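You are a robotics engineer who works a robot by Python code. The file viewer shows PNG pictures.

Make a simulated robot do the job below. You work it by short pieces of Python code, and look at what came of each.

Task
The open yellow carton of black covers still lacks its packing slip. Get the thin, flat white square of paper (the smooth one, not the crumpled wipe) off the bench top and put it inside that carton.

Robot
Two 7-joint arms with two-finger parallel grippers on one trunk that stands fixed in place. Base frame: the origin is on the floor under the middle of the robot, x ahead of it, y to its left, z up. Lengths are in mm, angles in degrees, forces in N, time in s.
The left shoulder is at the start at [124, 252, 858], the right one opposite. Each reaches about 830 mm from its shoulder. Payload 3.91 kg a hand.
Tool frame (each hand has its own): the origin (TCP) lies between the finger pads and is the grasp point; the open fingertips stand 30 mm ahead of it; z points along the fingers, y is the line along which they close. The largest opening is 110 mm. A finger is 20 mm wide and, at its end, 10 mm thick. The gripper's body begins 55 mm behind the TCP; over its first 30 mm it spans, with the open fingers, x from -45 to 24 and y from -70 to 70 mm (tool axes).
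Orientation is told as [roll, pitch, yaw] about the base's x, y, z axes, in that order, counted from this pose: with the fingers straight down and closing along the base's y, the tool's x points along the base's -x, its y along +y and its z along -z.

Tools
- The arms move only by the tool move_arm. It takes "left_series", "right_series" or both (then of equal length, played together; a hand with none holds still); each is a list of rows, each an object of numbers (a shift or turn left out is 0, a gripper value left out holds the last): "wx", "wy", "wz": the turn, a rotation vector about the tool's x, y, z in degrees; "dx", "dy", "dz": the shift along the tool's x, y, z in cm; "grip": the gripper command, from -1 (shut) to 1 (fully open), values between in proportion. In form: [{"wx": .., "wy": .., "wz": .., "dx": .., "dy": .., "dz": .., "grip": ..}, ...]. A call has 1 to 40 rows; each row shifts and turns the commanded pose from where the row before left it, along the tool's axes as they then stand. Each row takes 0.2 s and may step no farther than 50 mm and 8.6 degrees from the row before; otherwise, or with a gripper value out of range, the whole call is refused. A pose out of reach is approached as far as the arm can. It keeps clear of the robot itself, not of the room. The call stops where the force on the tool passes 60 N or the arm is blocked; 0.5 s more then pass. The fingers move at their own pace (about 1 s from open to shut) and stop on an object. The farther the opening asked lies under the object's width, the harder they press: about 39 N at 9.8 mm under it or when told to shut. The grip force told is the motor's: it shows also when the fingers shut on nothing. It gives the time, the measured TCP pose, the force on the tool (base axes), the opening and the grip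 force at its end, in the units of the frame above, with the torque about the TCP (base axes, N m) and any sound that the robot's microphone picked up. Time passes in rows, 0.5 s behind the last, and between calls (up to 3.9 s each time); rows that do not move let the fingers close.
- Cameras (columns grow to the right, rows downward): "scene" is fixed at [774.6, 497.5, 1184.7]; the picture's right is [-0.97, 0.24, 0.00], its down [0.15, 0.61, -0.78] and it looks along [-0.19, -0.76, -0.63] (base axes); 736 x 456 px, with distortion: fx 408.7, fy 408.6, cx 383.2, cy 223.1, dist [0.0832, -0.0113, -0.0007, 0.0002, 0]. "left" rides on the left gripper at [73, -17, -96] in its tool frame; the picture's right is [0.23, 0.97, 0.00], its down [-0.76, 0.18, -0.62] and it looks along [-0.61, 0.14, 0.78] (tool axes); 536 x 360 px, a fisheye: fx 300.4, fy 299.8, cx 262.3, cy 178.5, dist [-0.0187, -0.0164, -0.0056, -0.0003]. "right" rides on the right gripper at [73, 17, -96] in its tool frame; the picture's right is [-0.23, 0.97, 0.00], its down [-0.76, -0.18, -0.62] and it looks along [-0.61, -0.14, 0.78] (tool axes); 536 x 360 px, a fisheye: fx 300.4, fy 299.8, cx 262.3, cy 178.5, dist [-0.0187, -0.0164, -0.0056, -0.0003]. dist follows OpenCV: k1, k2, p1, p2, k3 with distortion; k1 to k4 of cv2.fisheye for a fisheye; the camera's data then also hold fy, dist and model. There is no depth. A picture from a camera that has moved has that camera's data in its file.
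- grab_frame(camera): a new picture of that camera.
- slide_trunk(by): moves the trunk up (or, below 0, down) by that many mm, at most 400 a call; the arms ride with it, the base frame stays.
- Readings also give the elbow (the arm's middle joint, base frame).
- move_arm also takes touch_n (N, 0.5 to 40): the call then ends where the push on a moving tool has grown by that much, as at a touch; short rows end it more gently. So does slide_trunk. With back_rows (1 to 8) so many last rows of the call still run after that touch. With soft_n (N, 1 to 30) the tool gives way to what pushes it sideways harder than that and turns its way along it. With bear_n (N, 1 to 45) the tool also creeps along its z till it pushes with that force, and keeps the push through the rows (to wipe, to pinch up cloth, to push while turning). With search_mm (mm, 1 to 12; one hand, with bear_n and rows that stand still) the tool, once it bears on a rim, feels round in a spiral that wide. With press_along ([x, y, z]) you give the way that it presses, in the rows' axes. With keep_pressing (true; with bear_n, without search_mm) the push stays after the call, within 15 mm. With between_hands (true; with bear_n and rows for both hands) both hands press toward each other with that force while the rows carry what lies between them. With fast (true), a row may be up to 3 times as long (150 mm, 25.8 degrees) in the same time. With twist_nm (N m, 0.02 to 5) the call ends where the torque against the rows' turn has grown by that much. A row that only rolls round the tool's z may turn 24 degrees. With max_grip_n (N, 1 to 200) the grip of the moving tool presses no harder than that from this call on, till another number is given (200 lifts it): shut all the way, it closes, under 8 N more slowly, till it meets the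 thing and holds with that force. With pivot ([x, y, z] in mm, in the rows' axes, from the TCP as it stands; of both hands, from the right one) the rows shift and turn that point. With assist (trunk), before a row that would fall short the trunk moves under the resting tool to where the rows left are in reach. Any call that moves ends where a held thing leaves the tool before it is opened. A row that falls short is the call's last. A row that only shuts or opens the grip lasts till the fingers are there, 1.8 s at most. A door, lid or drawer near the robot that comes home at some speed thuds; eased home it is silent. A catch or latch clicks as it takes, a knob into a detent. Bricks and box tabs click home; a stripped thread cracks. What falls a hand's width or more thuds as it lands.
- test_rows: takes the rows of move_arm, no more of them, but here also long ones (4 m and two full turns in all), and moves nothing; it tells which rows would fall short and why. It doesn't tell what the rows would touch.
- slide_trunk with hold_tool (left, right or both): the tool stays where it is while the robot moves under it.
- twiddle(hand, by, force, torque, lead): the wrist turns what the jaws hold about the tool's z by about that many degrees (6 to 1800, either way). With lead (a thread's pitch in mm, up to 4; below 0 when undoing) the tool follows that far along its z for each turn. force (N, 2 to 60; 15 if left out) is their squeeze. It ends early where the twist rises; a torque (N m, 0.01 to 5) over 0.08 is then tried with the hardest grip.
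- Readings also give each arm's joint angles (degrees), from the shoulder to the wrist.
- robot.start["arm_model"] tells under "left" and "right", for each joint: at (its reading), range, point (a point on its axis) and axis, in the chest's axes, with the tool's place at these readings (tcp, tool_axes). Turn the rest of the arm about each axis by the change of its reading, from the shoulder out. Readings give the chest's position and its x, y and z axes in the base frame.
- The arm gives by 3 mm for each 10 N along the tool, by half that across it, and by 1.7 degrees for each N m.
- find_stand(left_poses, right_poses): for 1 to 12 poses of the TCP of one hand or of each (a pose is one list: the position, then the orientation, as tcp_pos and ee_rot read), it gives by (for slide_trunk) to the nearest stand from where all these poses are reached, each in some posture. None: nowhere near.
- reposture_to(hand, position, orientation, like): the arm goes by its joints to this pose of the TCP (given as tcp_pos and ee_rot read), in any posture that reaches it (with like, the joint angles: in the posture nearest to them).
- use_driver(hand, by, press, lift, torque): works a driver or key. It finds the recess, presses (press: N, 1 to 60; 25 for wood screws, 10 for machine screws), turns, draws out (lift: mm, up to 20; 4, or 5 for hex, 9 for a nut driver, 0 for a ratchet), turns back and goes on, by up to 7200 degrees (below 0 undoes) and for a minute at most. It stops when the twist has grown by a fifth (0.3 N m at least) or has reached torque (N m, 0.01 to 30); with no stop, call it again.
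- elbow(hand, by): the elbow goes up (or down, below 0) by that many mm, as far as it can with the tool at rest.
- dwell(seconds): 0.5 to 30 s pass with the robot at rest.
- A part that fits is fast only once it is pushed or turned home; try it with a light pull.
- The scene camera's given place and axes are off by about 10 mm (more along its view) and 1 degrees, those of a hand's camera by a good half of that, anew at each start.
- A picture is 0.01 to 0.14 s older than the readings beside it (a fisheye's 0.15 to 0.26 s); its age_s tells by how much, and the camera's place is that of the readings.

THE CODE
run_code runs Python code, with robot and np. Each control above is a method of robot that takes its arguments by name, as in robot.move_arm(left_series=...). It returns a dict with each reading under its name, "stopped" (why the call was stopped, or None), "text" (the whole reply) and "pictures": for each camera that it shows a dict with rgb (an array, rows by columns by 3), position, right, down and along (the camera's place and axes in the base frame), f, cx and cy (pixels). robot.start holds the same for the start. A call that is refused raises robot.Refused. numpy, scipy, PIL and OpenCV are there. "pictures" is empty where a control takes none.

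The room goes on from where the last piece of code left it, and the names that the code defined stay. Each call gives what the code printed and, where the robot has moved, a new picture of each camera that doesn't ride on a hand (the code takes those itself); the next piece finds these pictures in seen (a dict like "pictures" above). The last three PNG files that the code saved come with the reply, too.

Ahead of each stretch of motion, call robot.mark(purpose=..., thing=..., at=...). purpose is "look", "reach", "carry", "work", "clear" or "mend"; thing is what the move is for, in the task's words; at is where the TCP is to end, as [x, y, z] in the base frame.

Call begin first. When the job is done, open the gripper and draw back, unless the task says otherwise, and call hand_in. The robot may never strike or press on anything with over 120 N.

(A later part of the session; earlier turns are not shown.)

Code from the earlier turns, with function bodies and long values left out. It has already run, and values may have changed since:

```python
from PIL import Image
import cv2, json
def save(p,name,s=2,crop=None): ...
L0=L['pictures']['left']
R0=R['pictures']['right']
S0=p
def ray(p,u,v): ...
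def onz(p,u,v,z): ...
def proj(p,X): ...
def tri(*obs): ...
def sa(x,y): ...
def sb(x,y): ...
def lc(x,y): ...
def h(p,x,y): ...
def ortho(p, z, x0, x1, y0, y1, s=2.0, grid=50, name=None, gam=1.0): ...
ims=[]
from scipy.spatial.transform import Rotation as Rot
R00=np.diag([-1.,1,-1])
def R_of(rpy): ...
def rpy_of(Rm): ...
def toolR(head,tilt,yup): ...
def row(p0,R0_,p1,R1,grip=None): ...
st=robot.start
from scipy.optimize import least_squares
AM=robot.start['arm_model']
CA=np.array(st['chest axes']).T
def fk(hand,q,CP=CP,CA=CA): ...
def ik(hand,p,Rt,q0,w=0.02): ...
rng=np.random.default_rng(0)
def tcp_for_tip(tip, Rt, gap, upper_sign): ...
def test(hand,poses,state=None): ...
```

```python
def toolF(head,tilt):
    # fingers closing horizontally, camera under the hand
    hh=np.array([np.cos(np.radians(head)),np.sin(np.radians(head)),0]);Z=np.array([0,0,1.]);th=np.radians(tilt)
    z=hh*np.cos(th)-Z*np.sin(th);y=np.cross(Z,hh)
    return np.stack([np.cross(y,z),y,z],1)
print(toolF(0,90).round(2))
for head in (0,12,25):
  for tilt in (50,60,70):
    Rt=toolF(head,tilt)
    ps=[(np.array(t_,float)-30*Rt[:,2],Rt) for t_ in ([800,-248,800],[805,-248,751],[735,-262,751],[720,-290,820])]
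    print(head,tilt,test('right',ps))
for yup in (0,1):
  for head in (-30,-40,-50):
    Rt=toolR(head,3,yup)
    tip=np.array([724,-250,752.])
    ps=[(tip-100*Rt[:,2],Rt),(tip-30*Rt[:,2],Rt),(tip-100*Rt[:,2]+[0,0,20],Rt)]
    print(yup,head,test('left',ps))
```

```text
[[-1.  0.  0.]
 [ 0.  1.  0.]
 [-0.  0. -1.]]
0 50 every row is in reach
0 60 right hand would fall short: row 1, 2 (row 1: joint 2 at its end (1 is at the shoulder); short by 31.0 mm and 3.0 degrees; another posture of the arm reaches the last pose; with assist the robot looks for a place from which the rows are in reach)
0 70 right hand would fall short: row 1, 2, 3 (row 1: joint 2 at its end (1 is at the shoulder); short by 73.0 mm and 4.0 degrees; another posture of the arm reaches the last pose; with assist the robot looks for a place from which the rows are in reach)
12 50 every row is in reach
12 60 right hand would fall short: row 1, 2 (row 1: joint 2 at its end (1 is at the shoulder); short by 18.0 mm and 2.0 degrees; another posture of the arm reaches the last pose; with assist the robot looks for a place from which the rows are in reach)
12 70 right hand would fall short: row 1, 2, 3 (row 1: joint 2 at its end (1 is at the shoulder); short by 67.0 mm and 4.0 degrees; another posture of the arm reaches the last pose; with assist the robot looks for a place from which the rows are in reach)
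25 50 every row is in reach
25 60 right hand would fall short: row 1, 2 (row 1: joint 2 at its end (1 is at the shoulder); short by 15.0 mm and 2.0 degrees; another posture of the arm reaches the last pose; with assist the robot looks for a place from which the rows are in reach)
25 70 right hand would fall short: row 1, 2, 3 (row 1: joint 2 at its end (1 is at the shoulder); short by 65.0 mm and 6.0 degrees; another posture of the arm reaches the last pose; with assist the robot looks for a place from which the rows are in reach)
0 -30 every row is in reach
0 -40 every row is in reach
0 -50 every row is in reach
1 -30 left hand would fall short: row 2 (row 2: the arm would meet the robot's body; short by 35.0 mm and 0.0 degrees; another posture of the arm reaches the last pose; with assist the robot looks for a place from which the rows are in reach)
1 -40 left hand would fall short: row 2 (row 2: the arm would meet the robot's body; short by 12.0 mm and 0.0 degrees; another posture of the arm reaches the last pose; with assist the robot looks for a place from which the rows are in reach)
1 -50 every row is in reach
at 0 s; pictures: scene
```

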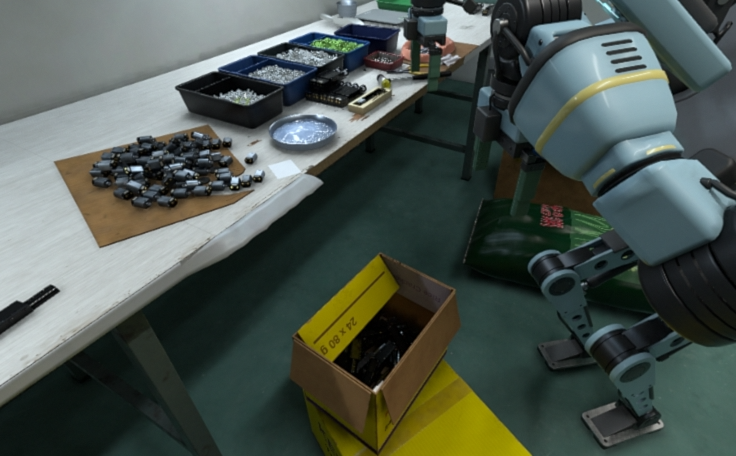

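```python
from scipy.spatial.transform import Slerp
from scipy.interpolate import CubicSpline
state=dict(st)
def upd(r):
    for k,v in r.items():
        if k.startswith('left_') or k.startswith('right_') or k.startswith('chest'): state[k]=v
    print(r['text']); return r
def pose(hand): return np.array(state[hand+'_tcp_pos'],float),R_of(state[hand+'_ee_rot'])
def path(hand,wps,n,grip=None,start=None,ease=True):
    P=[start or pose(hand)]+[(np.array(p,float),R_) for p,R_ in wps]
    seg=[max(np.linalg.norm(P[i+1][0]-P[i][0]),5*np.degrees(Rot.from_matrix(P[i][1].T@P[i+1][1]).magnitude()),1e-3) for i in range(len(P)-1)]
    s=np.r_[0,np.cumsum(seg)];s/=s[-1]
    cs=CubicSpline(s,[p for p,_ in P],bc_type='natural');sl=Slerp(s,Rot.from_matrix([R_ for _,R_ in P]))
    v=np.ones(n)
    if ease and n>=5: v[0]=v[-1]=0.35;v[1]=v[-2]=0.75
    u=np.r_[0,np.cumsum(v)];u/=u[-1]
    Q=[(cs(x),sl(min(x,1.)).as_matrix()) for x in u]
    rows=[]
    for i in range(n):
        g=None
        if grip is not None: g=grip[0]+(grip[1]-grip[0])*min(1,(i+1)/(0.7*n))
        rows.append(row(*Q[i],*Q[i+1],g))
    mx=max(np.linalg.norm([r['dx'],r['dy'],r['dz']])*10 for r in rows);mw=max(np.linalg.norm([r['wx'],r['wy'],r['wz']]) for r in rows)
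    print('max step',round(mx,1),round(mw,1))
    return rows
RD=toolF(5,50)
tgt=np.array([795,-247,795.])-30*RD[:,2]
rows=path('right',[(tgt,RD)],11,grip=(1,-0.96))
print(robot.test_rows(right_series=rows)['text'])
robot.mark(purpose='reach',thing='white square of paper',at=[float(x) for x in tgt])
r=upd(robot.move_arm(right_series=rows))
R1=robot.grab_frame(camera='right')['pictures']['right']
save(R1,'r.png',2.5)
ortho(R1,751.5,650,900,-400,-120,3.5,name='a.png')
```

```text
max step 36.6 4.4
every row is in reach
time_s: 2.7
left_tcp_pos: [494.8, 62.7, 877.8]
left_ee_rot: [0.0, 0.0, 0.1]
left_wrist_force: [-0.5, -0.7, -0.4]
left_wrist_torque: [0.01, 0.01, 0.01]
left_finger_gap: 110.1
left_grip_force: 0.1
left_joint angles: [143.7, 19.1, -66.3, 98.2, 104.9, -114.9, 84.5]
left_elbow: [440.2, 336.1, 931.4]
right_tcp_pos: [776.2, -247.3, 816.7]
right_ee_rot: [0.2, -39.7, 5.1]
right_wrist_force: [0.3, 0.0, 0.3]
right_wrist_torque: [-0.01, 0.01, -0.01]
right_finger_gap: 1.6
right_grip_force: 0.1
right_joint angles: [-20.4, 145.9, 63.5, 76.0, 89.3, -52.1, 40.0]
right_elbow: [390.4, -417.9, 977.0]
right joints allow a turn about the tool's z of: [130.0, -210.0]
trunk travel left (down, up): [-125.0, 389.0]
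chest position: [109.0, -0.5, 874.6]
chest axes: [[0.7274, 0.0, -0.6862], [0.0, 1.0, 0.0], [0.6862, 0.0, 0.7274]]
at 3 s; pictures: scene, r.png, a.png
```

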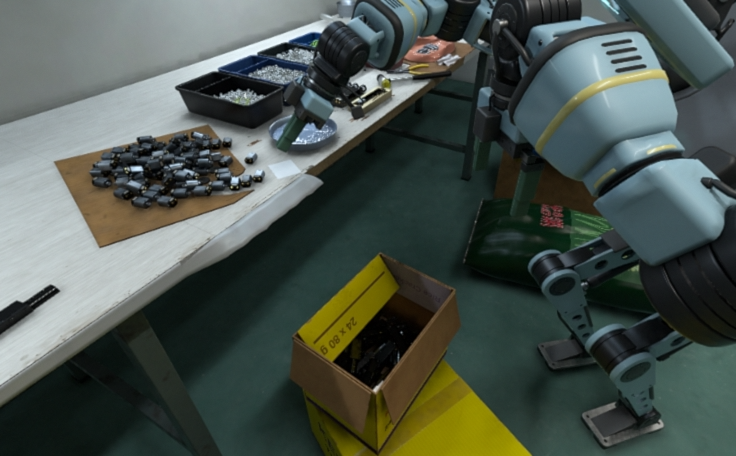

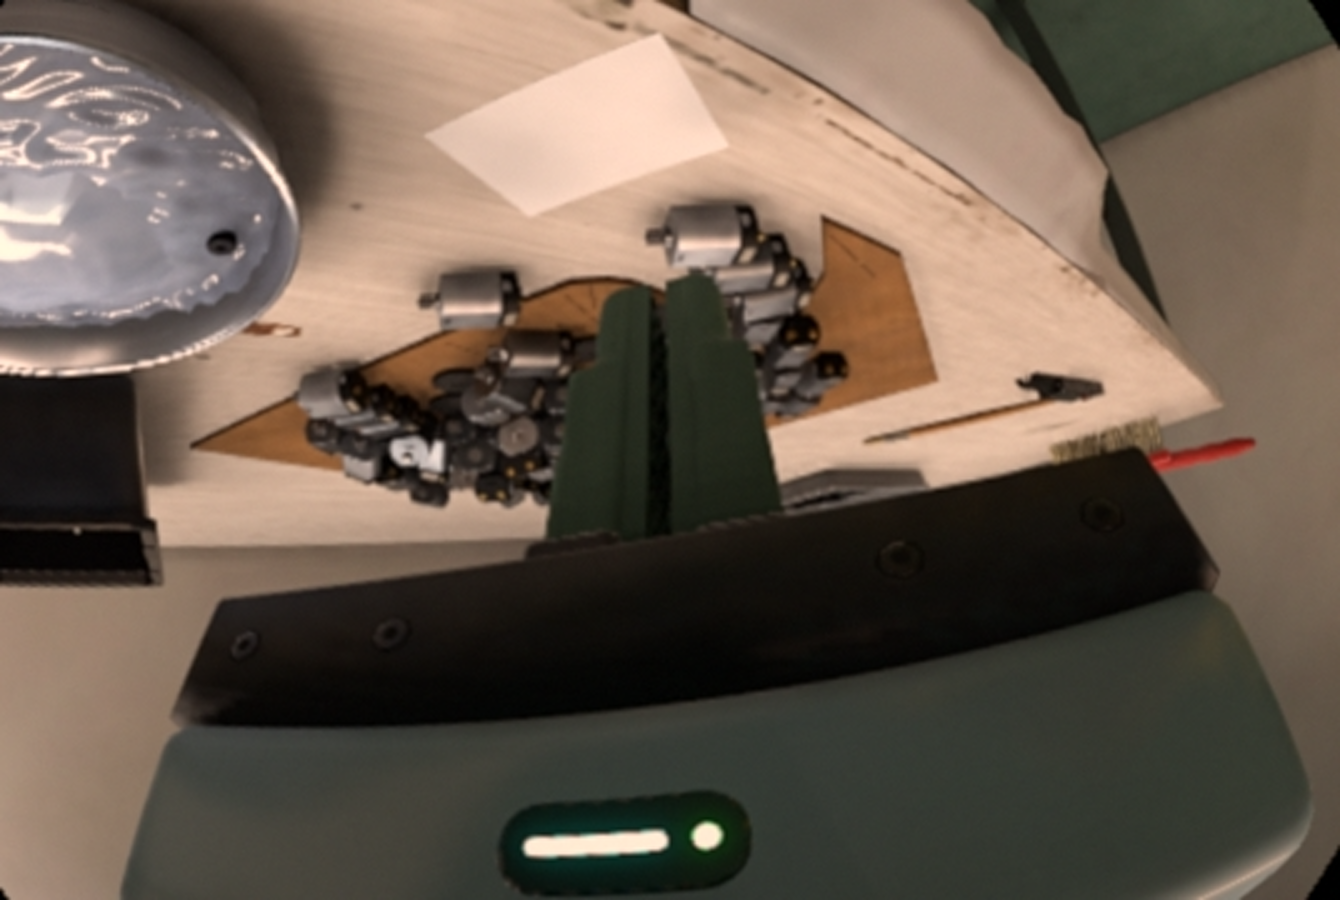

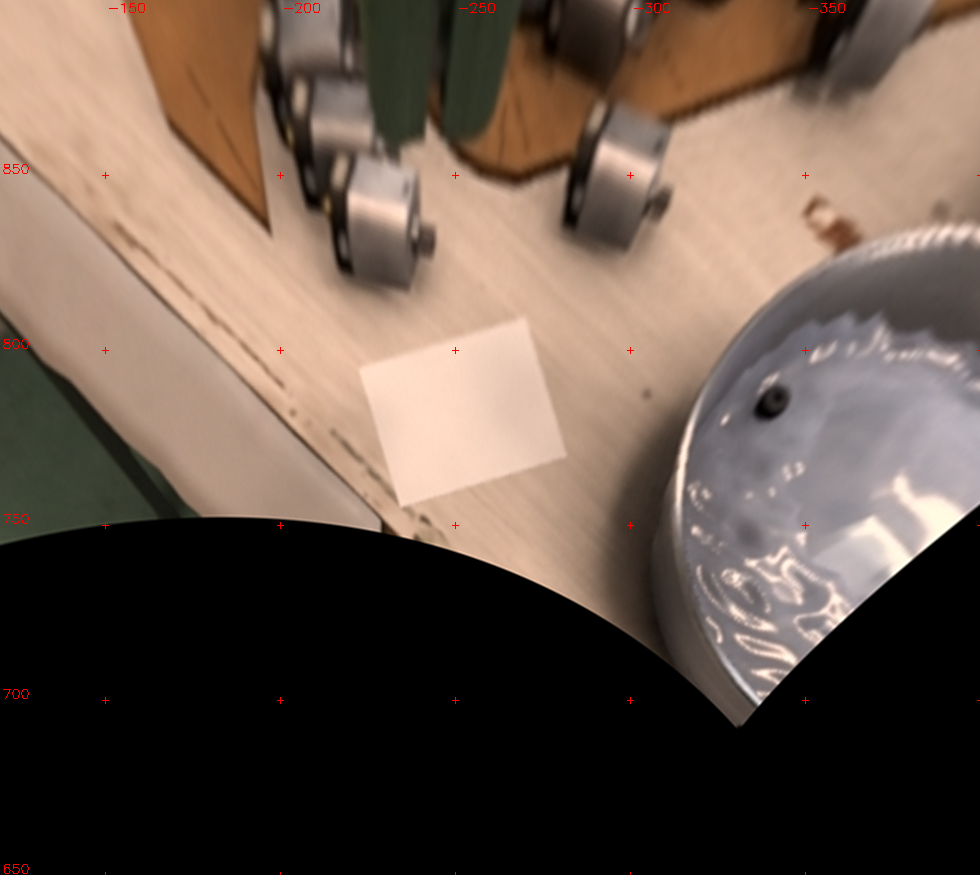

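```python
S1=seen['scene'];pR1=pose('right')
def mark_pts(p,pts,name,s,crop):
    im=cv2.resize(p['rgb'][crop[1]:crop[3],crop[0]:crop[2]],None,fx=s,fy=s,interpolation=cv2.INTER_CUBIC)
    im=(255*(im/255.)**0.7).astype(np.uint8)
    for u,v in proj(p,pts):
        cv2.drawMarker(im,(int((u-crop[0]+.5)*s),int((v-crop[1]+.5)*s)),(255,0,0),cv2.MARKER_CROSS,9,1)
    Image.fromarray(im).save(name)
def fingers(ps,gap):
    p,Rm=ps
    return np.array([p+Rm@np.array([x,sg*(gap/2+y),30]) for x in (-10,10) for sg in (-1,1) for y in (0,10)])
mark_pts(R1,fingers(pR1,1.6),'a.png',8,(205,80,335,220))
mark_pts(S1,fingers(pR1,1.6),'b.png',10,(245,90,345,190))
def r1(x,y): return (R1,(x+.5)/2.5-.5,(y+.5)/2.5-.5)
for n,c,s_ in (('A',(425,135),(562,316)),('B',(531,216),(384,364)),('C',(729,146),(462,474)),('D',(660,33),(648,414)),('card',(823,215),(275,560))):
    print(n,tri(r1(*c),sa(*s_)))
mark_pts(R0,fingers((np.array(st['right_tcp_pos']),R_of(st['right_ee_rot'])),110),'c.png',3,(60,60,500,260))
```

```text
A (array([ 782.7, -286.9,  744.3]), [2.9, 2.9])
B (array([ 828.8, -274.3,  742.9]), [3.2, 3.2])
C (array([ 812.3, -220.9,  741.7]), [2.0, 2.0])
D (array([ 765.3, -234.4,  744.5]), [2.0, 2.0])
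card (array([ 856.6, -192.3,  741.5]), [2.4, 2.4])
at 3 s; pictures: a.png, b.png, c.png
```

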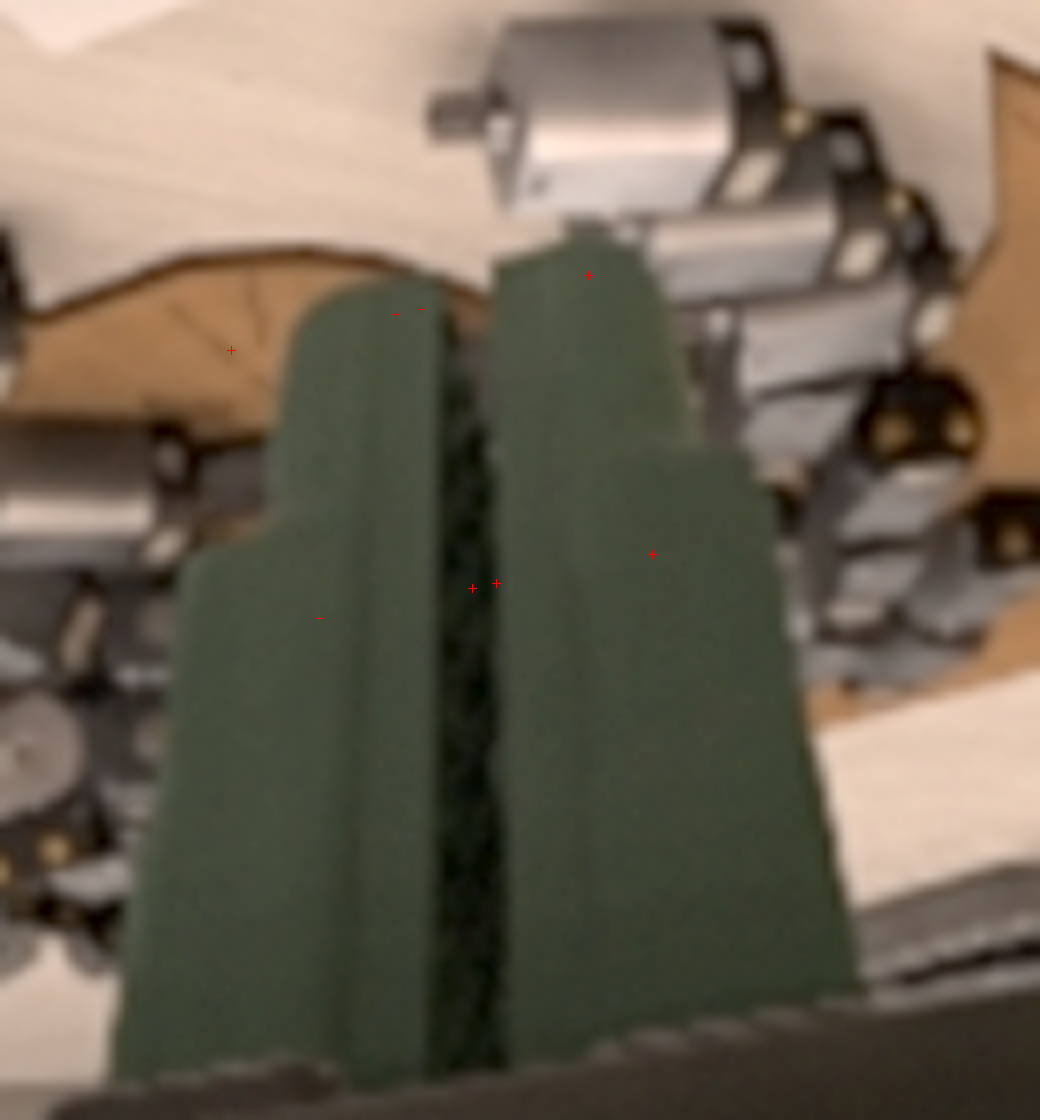

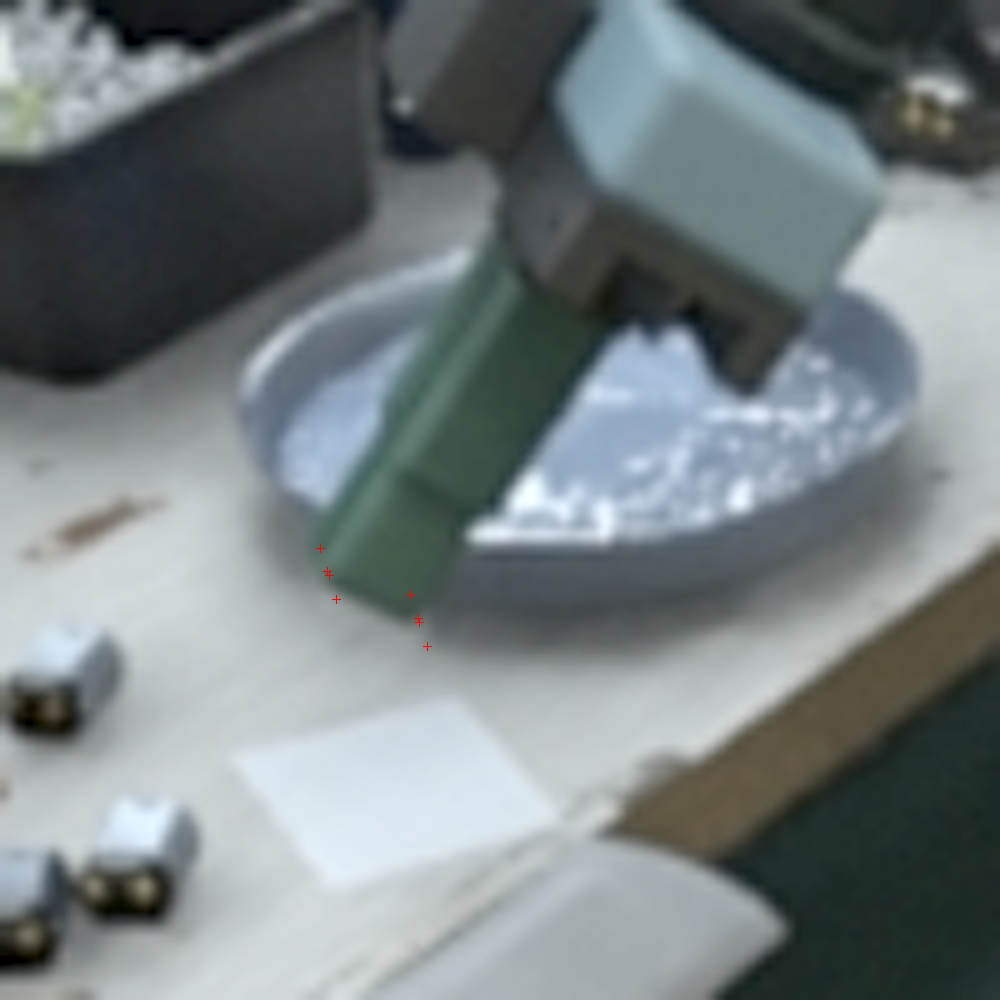

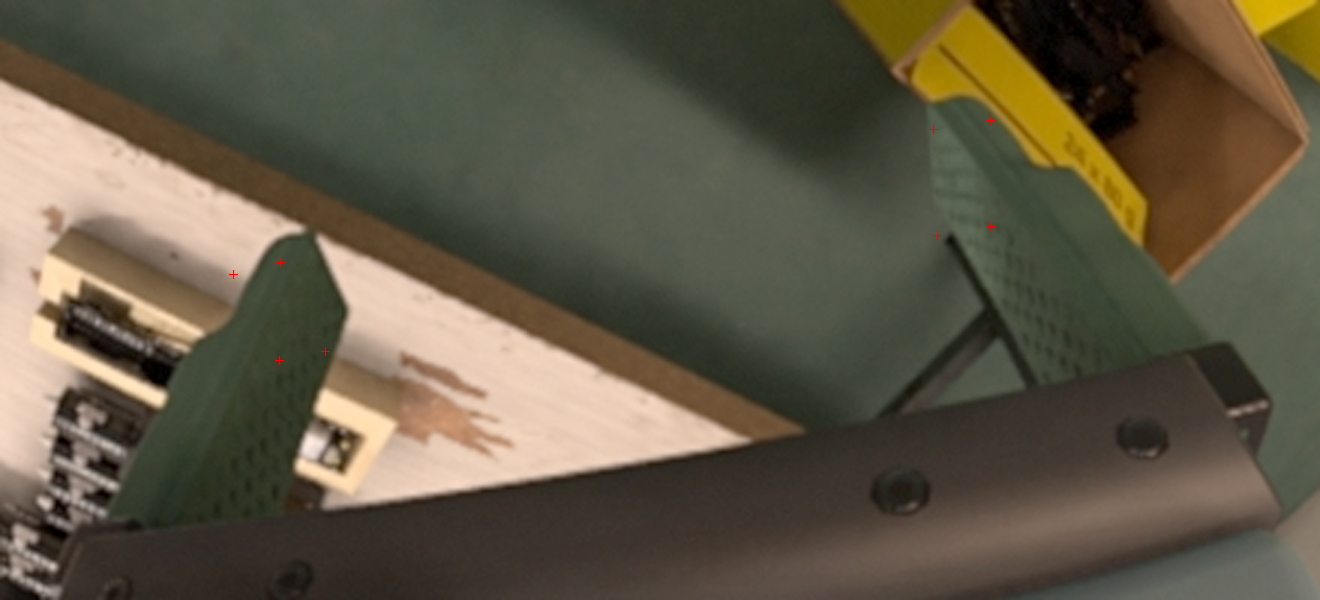

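```python
def cz(p,crop,s,x,y): return (p,crop[0]+(x+.5)/s-.5,crop[1]+(y+.5)/s-.5)
def tag(p,cam,ps=None): p['cam']=cam;p['ps']=ps;return p
pL0=(np.array(st['left_tcp_pos']),R_of(st['left_ee_rot']));pR0=(np.array(st['right_tcp_pos']),R_of(st['right_ee_rot']))
tag(S0,0);tag(S1,0);tag(L0,1,pL0);tag(R0,2,pR0);tag(R1,2,pR1)
def corr(p,c):
    k=p['cam'];d=c[6*k:6*k+3];w=c[6*k+3:6*k+6]
    B=np.eye(3) if k==0 else p['ps'][1]
    Rw=Rot.from_rotvec(B@np.radians(w)).as_matrix()
    q=dict(p);q['position']=p['position']+B@d
    for a in ('right','down','along'): q[a]=Rw@p[a]
    return q
def T(ps,v): return ps[0]+ps[1]@np.array(v,float)
known=[(cz(R1,(205,80),8,467,269),T(pR1,[10,0,30]),1.),
(cz(R0,(60,60),3,314,232),T(pR0,[10,-55,30]),1.5),(cz(R0,(60,60),3,347,308),T(pR0,[-10,-55,30]),1.5),
(cz(R0,(60,60),3,927,102),T(pR0,[10,55,30]),1.5),(cz(R0,(60,60),3,933,198),T(pR0,[-10,55,30]),1.5),
(h(L0,318,235),T(pL0,[10,-55,30]),1.5),(h(L0,316,302),T(pL0,[-10,-55,30]),1.5),(h(L0,747,318),T(pL0,[10,55,30]),1.5),(h(L0,720,368),T(pL0,[-10,55,30]),1.5),
(cz(S1,(245,90),10,330,580),T(pR1,[-10,7,29]),1.),(cz(S1,(245,90),10,420,622),T(pR1,[10,7,29]),1.)]
feats={'A':(1,[r1(425,135),sa(562,316),lc(122,545)]),'B':(1,[r1(531,216),sa(384,364),lc(235,710)]),'C':(1,[r1(729,146),sa(462,474)]),'D':(1,[r1(660,33),sa(648,414),lc(275,548)]),
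'card':(1,[r1(823,215),sa(275,560)]),'card2':(1,[r1(937,380),h(S0,199,494)]),'card3':(1,[r1(190,446),h(S0,416,250)]),
'scuff':(1,[h(S0,712,236),h(R0,420,400)]),
'strip':(0,[sa(832,503),lc(358,375)]),
'c1':(0,[sb(550,115),h(L0,197,148),h(R0,718,168)]),'c2':(0,[sb(928,298),h(L0,380,15),h(R0,858,15)]),
'c3':(0,[sb(525,820),h(L0,548,293),h(R0,992,212)]),'c4':(0,[sb(113,535),h(L0,372,373),h(R0,903,305)]),
'f1':(0,[sb(648,285),h(L0,285,97)]),'head':(0,[h(S0,772,165),h(R0,90,307)])}
def BA(zfix=None):
    names=list(feats);X0=np.array([tri(*feats[n][1])[0] for n in names])
    sig=np.r_[[7]*3,[.6]*3,[4]*3,[.5]*3,[4]*3,[.5]*3]
    def f(x):
        c=x[:18];zb=x[18];X=x[19:].reshape(-1,3);res=list(c/sig)
        for (p,u,v),P,s_ in known: res+=list((proj(corr(p,c),P)[0]-[u,v])/s_)
        for n,P in zip(names,X):
            for p,u,v in feats[n][1]: res+=list((proj(corr(p,c),P)[0]-[u,v])/(0.7 if n in 'ABCD' else 1.2))
            if feats[n][0]: res.append((P[2]-zb)/(0.3 if n in 'ABCD' else 1.5))
        if zfix: res.append((zb-zfix)/0.7)
        return np.array(res)
    s=least_squares(f,np.r_[np.zeros(18),745,X0.ravel()],loss='soft_l1')
    print('cost',s.cost,'cams',s.x[:18].reshape(3,6).round(2),'zb',s.x[18])
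    F=dict(zip(names,s.x[19:].reshape(-1,3)))
    for n in names: print(n,F[n].round(1),[np.round(proj(corr(p,s.x[:18]),F[n])[0]-[u,v],1).tolist() for p,u,v in feats[n][1]])
    return s.x[:18],s.x[18],F
cc,zb,F=BA()
ortho(corr(R1,cc),zb,650,900,-400,-120,3.5,name='a.png')
ortho(corr(S0,cc),zb,650,900,-400,-120,3.5,name='b.png')
```

```text
cost 37.41256763630776 cams [[-1.000e-02  4.500e+00  1.940e+00  9.000e-02 -7.700e-01 -5.100e-01]
 [ 6.320e+00 -3.850e+00  5.900e-01  1.700e-01  5.800e-01  3.000e-01]
 [ 2.070e+00 -2.440e+00 -1.071e+01 -3.000e-02 -4.800e-01  3.400e-01]] zb 742.4636942538967
A [ 782.6 -292.2  742.4] [[0.1, 0.1], [0.2, -0.1], [-0.3, 0.1]]
B [ 830.  -278.2  742.5] [[0.1, 0.1], [-0.2, 0.2], [-0.3, -0.6]]
C [ 813.1 -222.2  742.4] [[0.1, -0.0], [-0.1, -0.5]]
D [ 765.5 -236.3  742.5] [[-0.2, -0.2], [0.2, 0.0], [0.6, 1.2]]
card [ 858.4 -192.3  742.9] [[-0.1, -0.3], [-0.3, 0.1]]
card2 [1091.3  -88.4  743.5] [[-0.2, -1.8], [-0.2, -0.0]]
card3 [ 960.3 -505.4  742.6] [[-0.0, -0.1], [-0.1, 0.1]]
scuff [ 603.7 -461.3  741.6] [[0.8, -1.0], [0.2, 0.4]]
strip [ 724.4 -210.5  725.3] [[-0.1, -0.2], [0.1, -0.1]]
c1 [ 610.6 -220.5  491.5] [[-0.9, -0.0], [-0.2, -0.8], [0.4, 0.0]]
c2 [475.4 -62.7 487.5] [[-1.2, 0.6], [-0.6, -0.7], [0.9, -0.3]]
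c3 [703.3 128.9 489.3] [[0.4, 0.3], [-0.4, 0.1], [0.0, 0.2]]
c4 [832.8 -23.2 497.2] [[1.6, -0.1], [2.0, 0.2], [-9.1, 10.6]]
f1 [ 575.1 -157.3  425.1] [[-0.0, -0.0], [0.0, -0.0]]
head [ 480.9 -632.7  752.8] [[0.6, 0.7], [-0.1, 0.3]]
at 3 s; pictures: a.png, b.png
```

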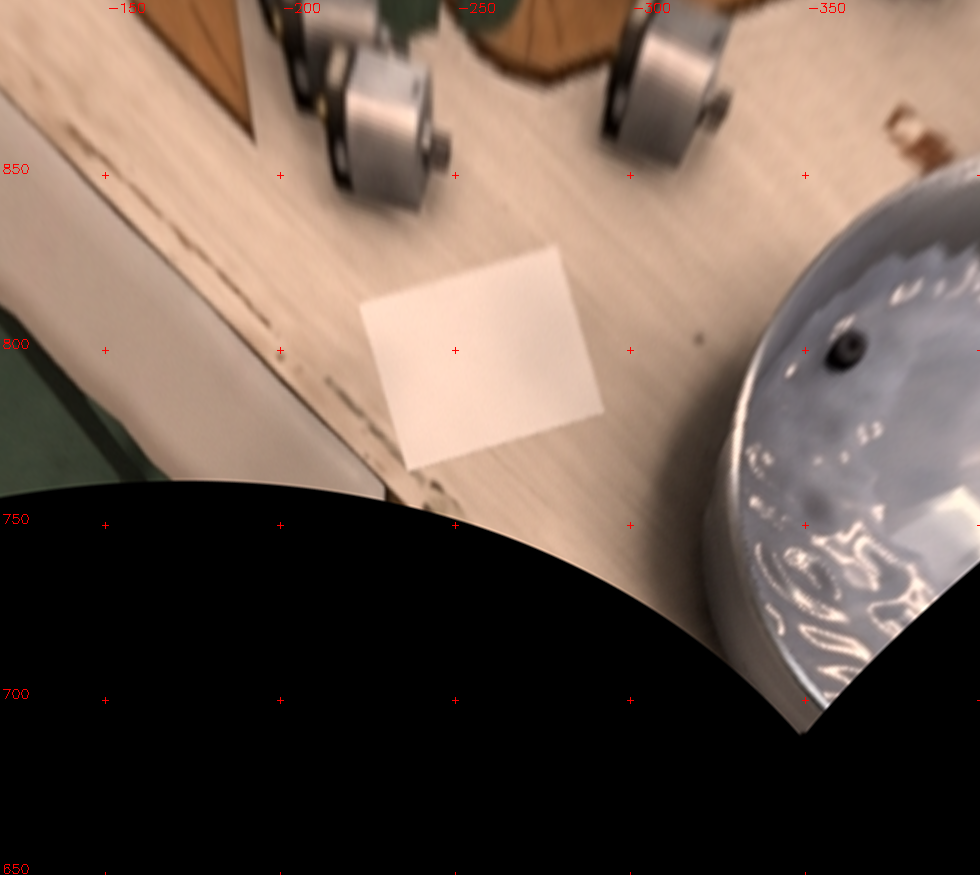

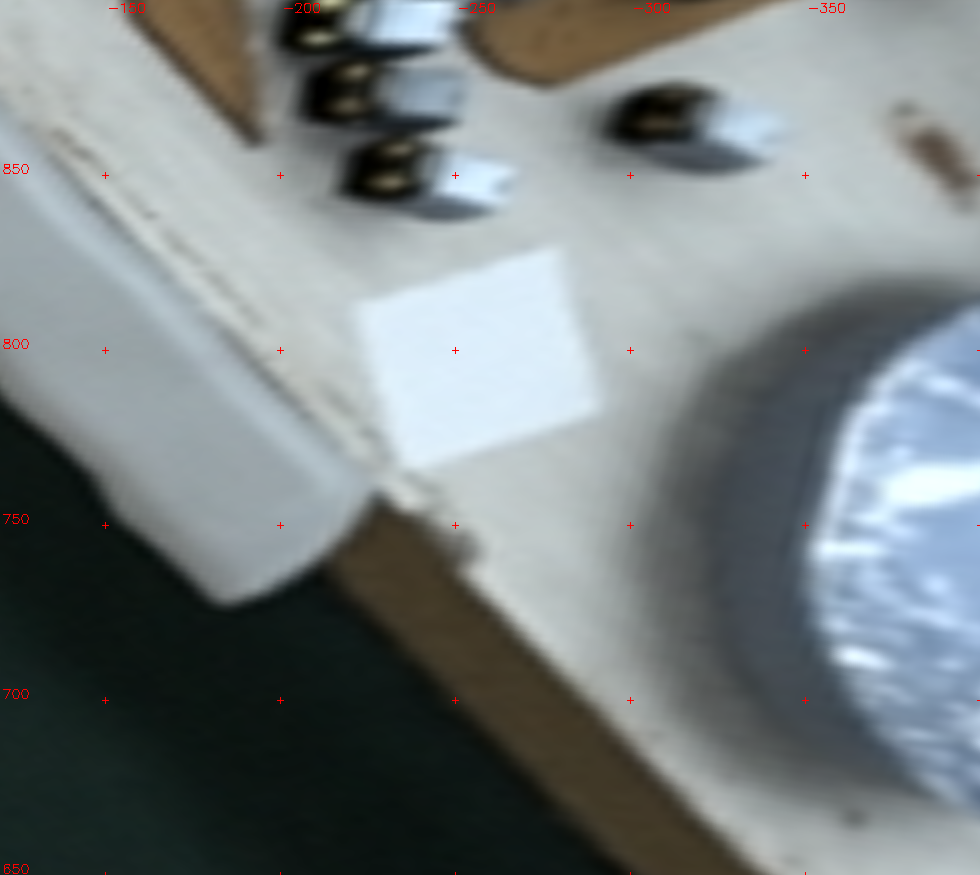

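```python
E0=np.array([761,-230.]);tt=np.array([.713,.701]);nn=np.array([-.701,.713])
def tn(P): d=np.array(P)[:2]-E0; return round(float(d@tt),1),round(float(d@nn),1)
RD=toolF(5,49)
def tcp_c(c): return np.array(c,float)-RD@np.array([10,0,30.])
rows=path('right',[(tcp_c([801,-260.5,754]),RD)],5)
rows2=path('right',[(tcp_c([801,-260.5,734]),RD)],14,start=(tcp_c([801,-260.5,754]),RD),ease=False)
print(robot.test_rows(right_series=rows+rows2)['text'])
```

```text
max step 12.1 0.4
max step 1.4 0.0
every row is in reach
at 3 s; pictures: scene
```

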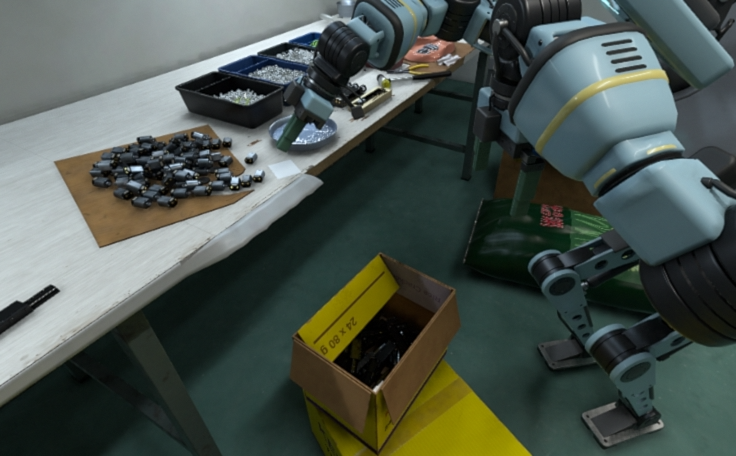

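```python
robot.mark(purpose='reach',thing='white square of paper',at=[float(x) for x in tcp_c([801,-260.5,742.5])])
r=upd(robot.move_arm(right_series=rows+rows2,touch_n=2.5))
print('contact',T(pose('right'),[10,0,30]))
R2=tag(robot.grab_frame(camera='right')['pictures']['right'],2,pose('right'))
S2=tag(robot.grab_frame(camera='scene')['pictures']['scene'],0)
save(R2,'r.png',2.5);save(S2,'a.png',8,(220,110,360,230))
```

```text
time_s: 7.4
left_tcp_pos: [494.6, 62.6, 878.2]
left_ee_rot: [0.0, 0.0, 0.1]
left_wrist_force: [-0.3, -0.3, -0.4]
left_wrist_torque: [0.02, 0.0, 0.04]
left_finger_gap: 110.1
left_grip_force: 0.0
left_joint angles: [143.8, 19.1, -66.3, 98.2, 104.9, -114.9, 84.5]
left_elbow: [440.2, 336.1, 931.4]
right_tcp_pos: [786.0, -262.0, 769.8]
right_ee_rot: [-0.4, -41.3, 4.9]
right_wrist_force: [-0.6, 0.3, 0.2]
right_wrist_torque: [0.05, -0.02, 0.01]
right_finger_gap: 1.6
right_grip_force: 0.1
right_joint angles: [-24.2, 145.0, 60.7, 76.2, 84.4, -45.9, 43.0]
right_elbow: [396.7, -422.8, 959.1]
right joints allow a turn about the tool's z of: [130.0, -210.0]
trunk travel left (down, up): [-128.0, 387.0]
chest position: [108.8, -0.5, 874.6]
chest axes: [[0.7275, 0.0, -0.6861], [0.0, 1.0, 0.0], [0.6861, 0.0, 0.7275]]
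stopped in row 18 (right hand): the force on the tool changed by as much as was asked; the commanded pose now lies on the row's line, as far along as the tool got
contact [ 798.25991065 -261.15916095  740.66260855]
at 7 s; pictures: scene, r.png, a.png
```

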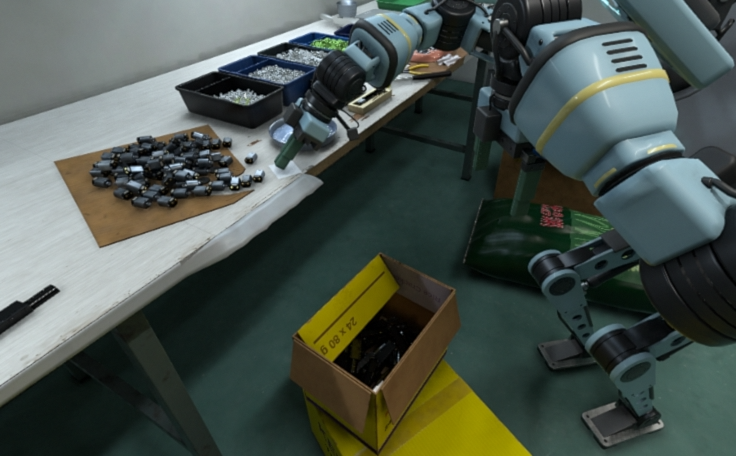

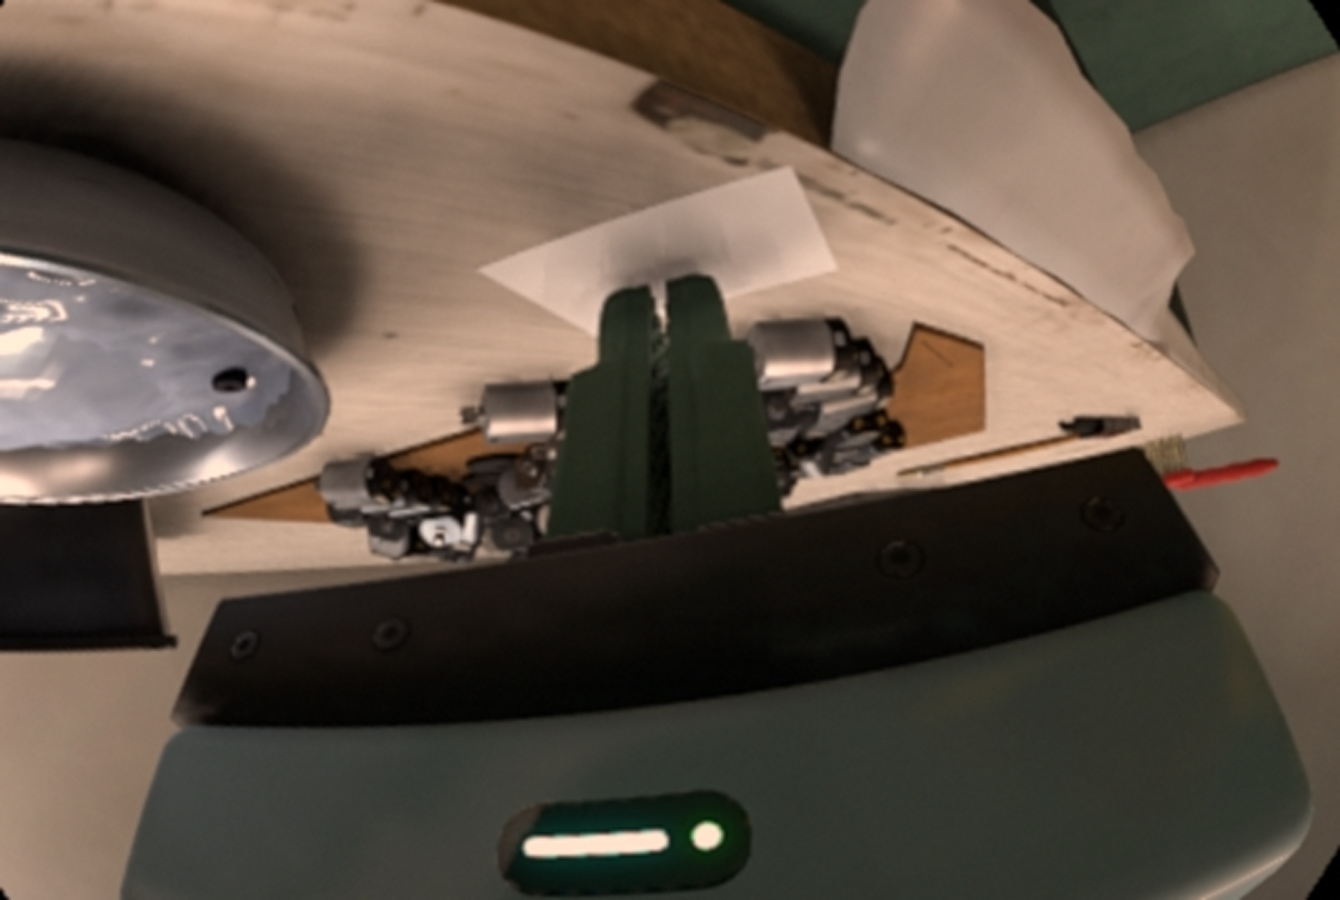

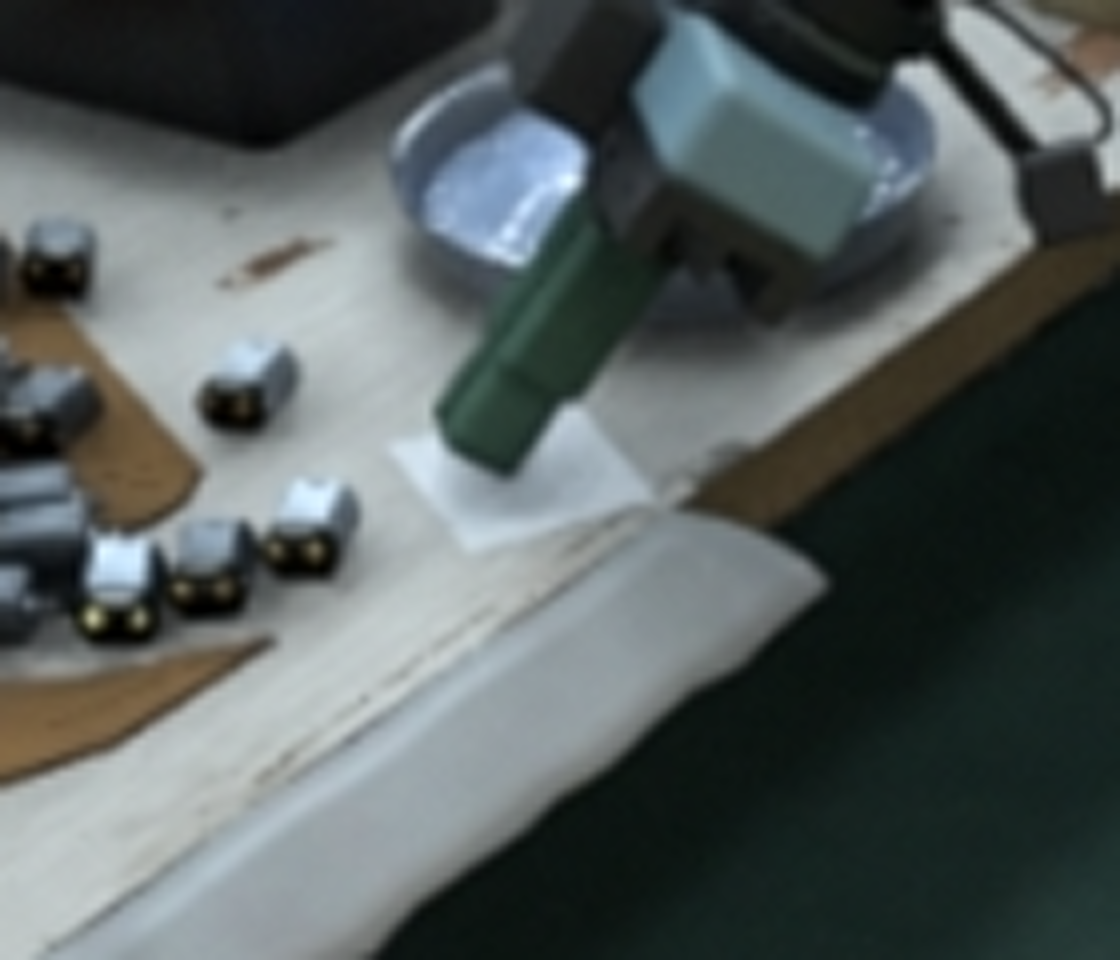

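```python
def q25(p,x,y): return (p,(x+.5)/2.5-.5,(y+.5)/2.5-.5)
feats['c4']=(0,[sb(113,535),h(L0,372,373)])
feats['card'][1].append(q25(R2,916,322));feats['card2'][1].append(q25(R2,985,428));feats['card3'][1].append(q25(R2,201,514))
feats['dot']=(1,[r1(356,206),q25(R2,391,335)])
cc,zb,F=BA(740.3)
R2c=corr(R2,cc)
for n,c in dict(A=(478,270),C=(836,268),D=(792,166),e1=(450,5),e2=(655,78),e3=(830,152),e4=(1150,340),e5=(1243,420)).items():
    P=onz(R2c,*q25(R2,*c)[1:],zb);print(n,P.round(1),tn(P))
ortho(R2c,zb,650,900,-400,-120,3.5,name='a.png')
```

```text
cost 23.894865411406318 cams [[ -0.41   8.41   2.32   0.04  -0.85  -0.46]
 [  5.76  -3.77   0.23   0.22   0.84   0.25]
 [  1.72  -2.31 -11.49   0.08  -0.14   0.26]] zb 740.8288669321894
A [ 783.9 -293.2  740.8] [[0.0, -0.0], [0.1, 0.0], [-0.3, 0.2]]
B [ 831.5 -278.9  740.9] [[0.0, -0.0], [-0.3, 0.3], [-0.2, -0.3]]
C [ 814.3 -222.2  740.8] [[0.0, -0.1], [-0.1, -0.3]]
D [ 766.5 -236.4  740.9] [[-0.3, -0.2], [0.1, 0.2], [0.9, 1.3]]
card [ 859.7 -192.2  741.2] [[-0.4, -0.3], [-0.2, 0.3], [0.3, 0.2]]
card2 [1093.7  -87.6  742.2] [[-0.0, -0.9], [-0.1, 0.1], [-0.3, -0.3]]
card3 [ 962.8 -510.3  741.1] [[-1.0, 0.0], [-0.1, -0.2], [0.9, -0.4]]
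scuff [ 603.9 -461.9  740. ] [[0.9, -0.7], [0.1, 0.5]]
strip [ 725.  -211.1  723.7] [[-0.1, -0.2], [0.1, -0.1]]
c1 [ 609.5 -221.1  489. ] [[-0.4, -0.2], [0.2, -1.0], [0.2, 0.6]]
c2 [473.8 -63.  484.7] [[-0.8, 0.3], [-0.2, -1.0], [0.4, 0.2]]
c3 [703.2 129.8 485.1] [[0.7, 0.2], [-0.2, 0.0], [-0.3, 0.9]]
c4 [837.9 -28.2 488.4] [[-0.1, -0.1], [0.1, -0.1]]
f1 [ 574.9 -159.4  419.9] [[-0.0, -0.0], [0.0, -0.0]]
head [ 480.8 -634.8  751.9] [[0.6, 0.6], [-0.1, 0.3]]
dot [ 804.8 -322.4  740.3] [[-1.6, -0.2], [1.1, 0.3]]
A [ 781.1 -294.2  740.8] (-30.7, -59.9)
C [ 810.8 -223.3  740.8] (40.3, -30.1)
D [ 763.8 -236.7  740.8] (-2.7, -6.8)
e1 [ 714.4 -276.5  740.8] (-65.8, -0.5)
e2 [ 735.6 -256.3  740.8] (-36.6, -1.0)
e3 [ 760.8 -230.7  740.8] (-0.6, -0.3)
e4 [929.4 -62.4 740.8] (237.5, 1.5)
e5 [1509.8  497.4  740.8] (1043.9, -6.3)
at 7 s; pictures: a.png
```

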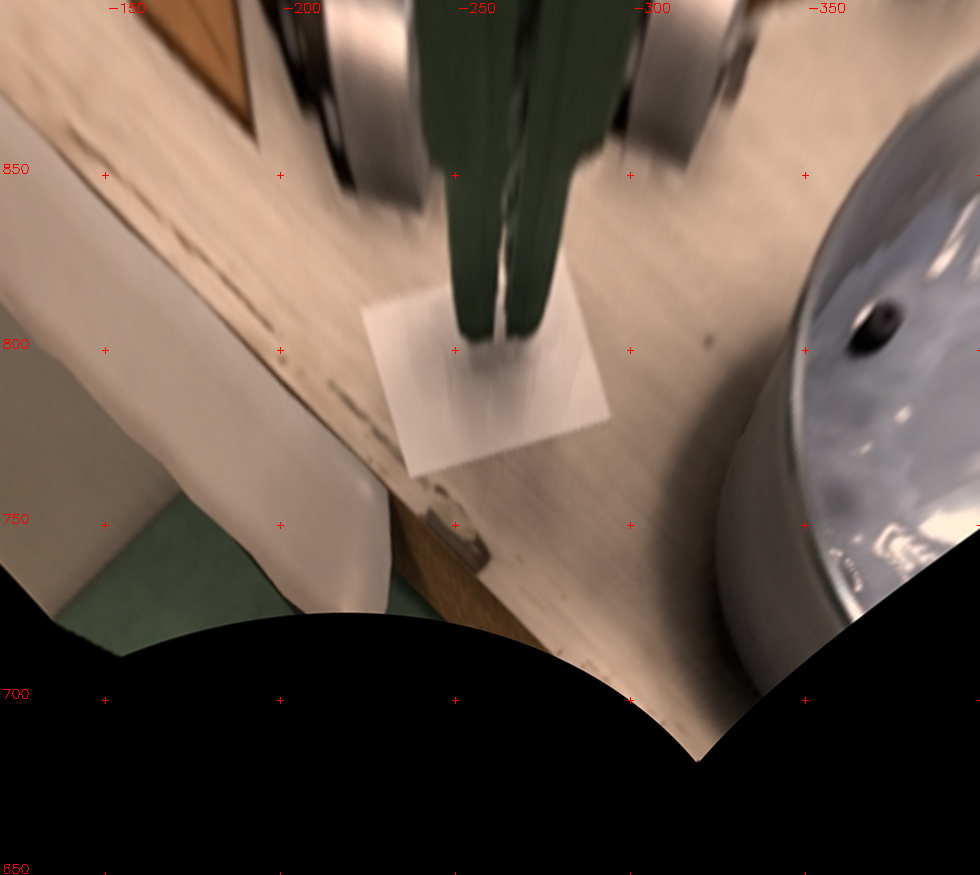

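```python
p0,Rm=pose('right')
tgt=p0+[-58,-8,0]
rows=path('right',[(tgt,Rm)],11)
robot.mark(purpose='work',thing='white square of paper',at=[float(x) for x in tgt])
r=upd(robot.move_arm(right_series=rows,bear_n=3,press_along=[float(x) for x in Rm.T@[0,0,-1.]]))
print('contact',T(pose('right'),[10,0,30]))
R3=tag(robot.grab_frame(camera='right')['pictures']['right'],2,pose('right'))
S3=tag(robot.grab_frame(camera='scene')['pictures']['scene'],0)
save(R3,'r.png',2.5);save(S3,'a.png',8,(240,110,380,230))
ortho(corr(R3,cc),zb,650,850,-380,-160,4,name='b.png')
```

```text
max step 6.4 0.0
time_s: 9.9
left_tcp_pos: [494.5, 62.7, 878.2]
left_ee_rot: [0.0, 0.0, 0.1]
left_wrist_force: [0.2, -0.8, 0.7]
left_wrist_torque: [-0.01, 0.02, 0.02]
left_finger_gap: 110.1
left_grip_force: 0.1
left_joint angles: [143.8, 19.1, -66.3, 98.2, 104.9, -114.9, 84.5]
left_elbow: [440.2, 336.1, 931.4]
right_tcp_pos: [729.7, -270.3, 769.0]
right_ee_rot: [-0.5, -41.3, 5.1]
right_wrist_force: [-0.2, 0.5, 2.7]
right_wrist_torque: [-0.01, -0.04, 0.0]
right_finger_gap: 1.6
right_grip_force: 0.1
right_joint angles: [-18.4, 136.9, 57.5, 93.1, 76.9, -47.4, 53.3]
right_elbow: [357.3, -461.4, 968.7]
right joints allow a turn about the tool's z of: [120.0, -230.0]
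trunk travel left (down, up): [-128.0, 387.0]
chest position: [108.8, -0.4, 874.6]
chest axes: [[0.7276, 0.0, -0.686], [0.0, 1.0, -0.0001], [0.686, 0.0, 0.7276]]
contact [ 741.96128489 -269.46854609  739.86291749]
at 10 s; pictures: scene, r.png, a.png, b.png
```

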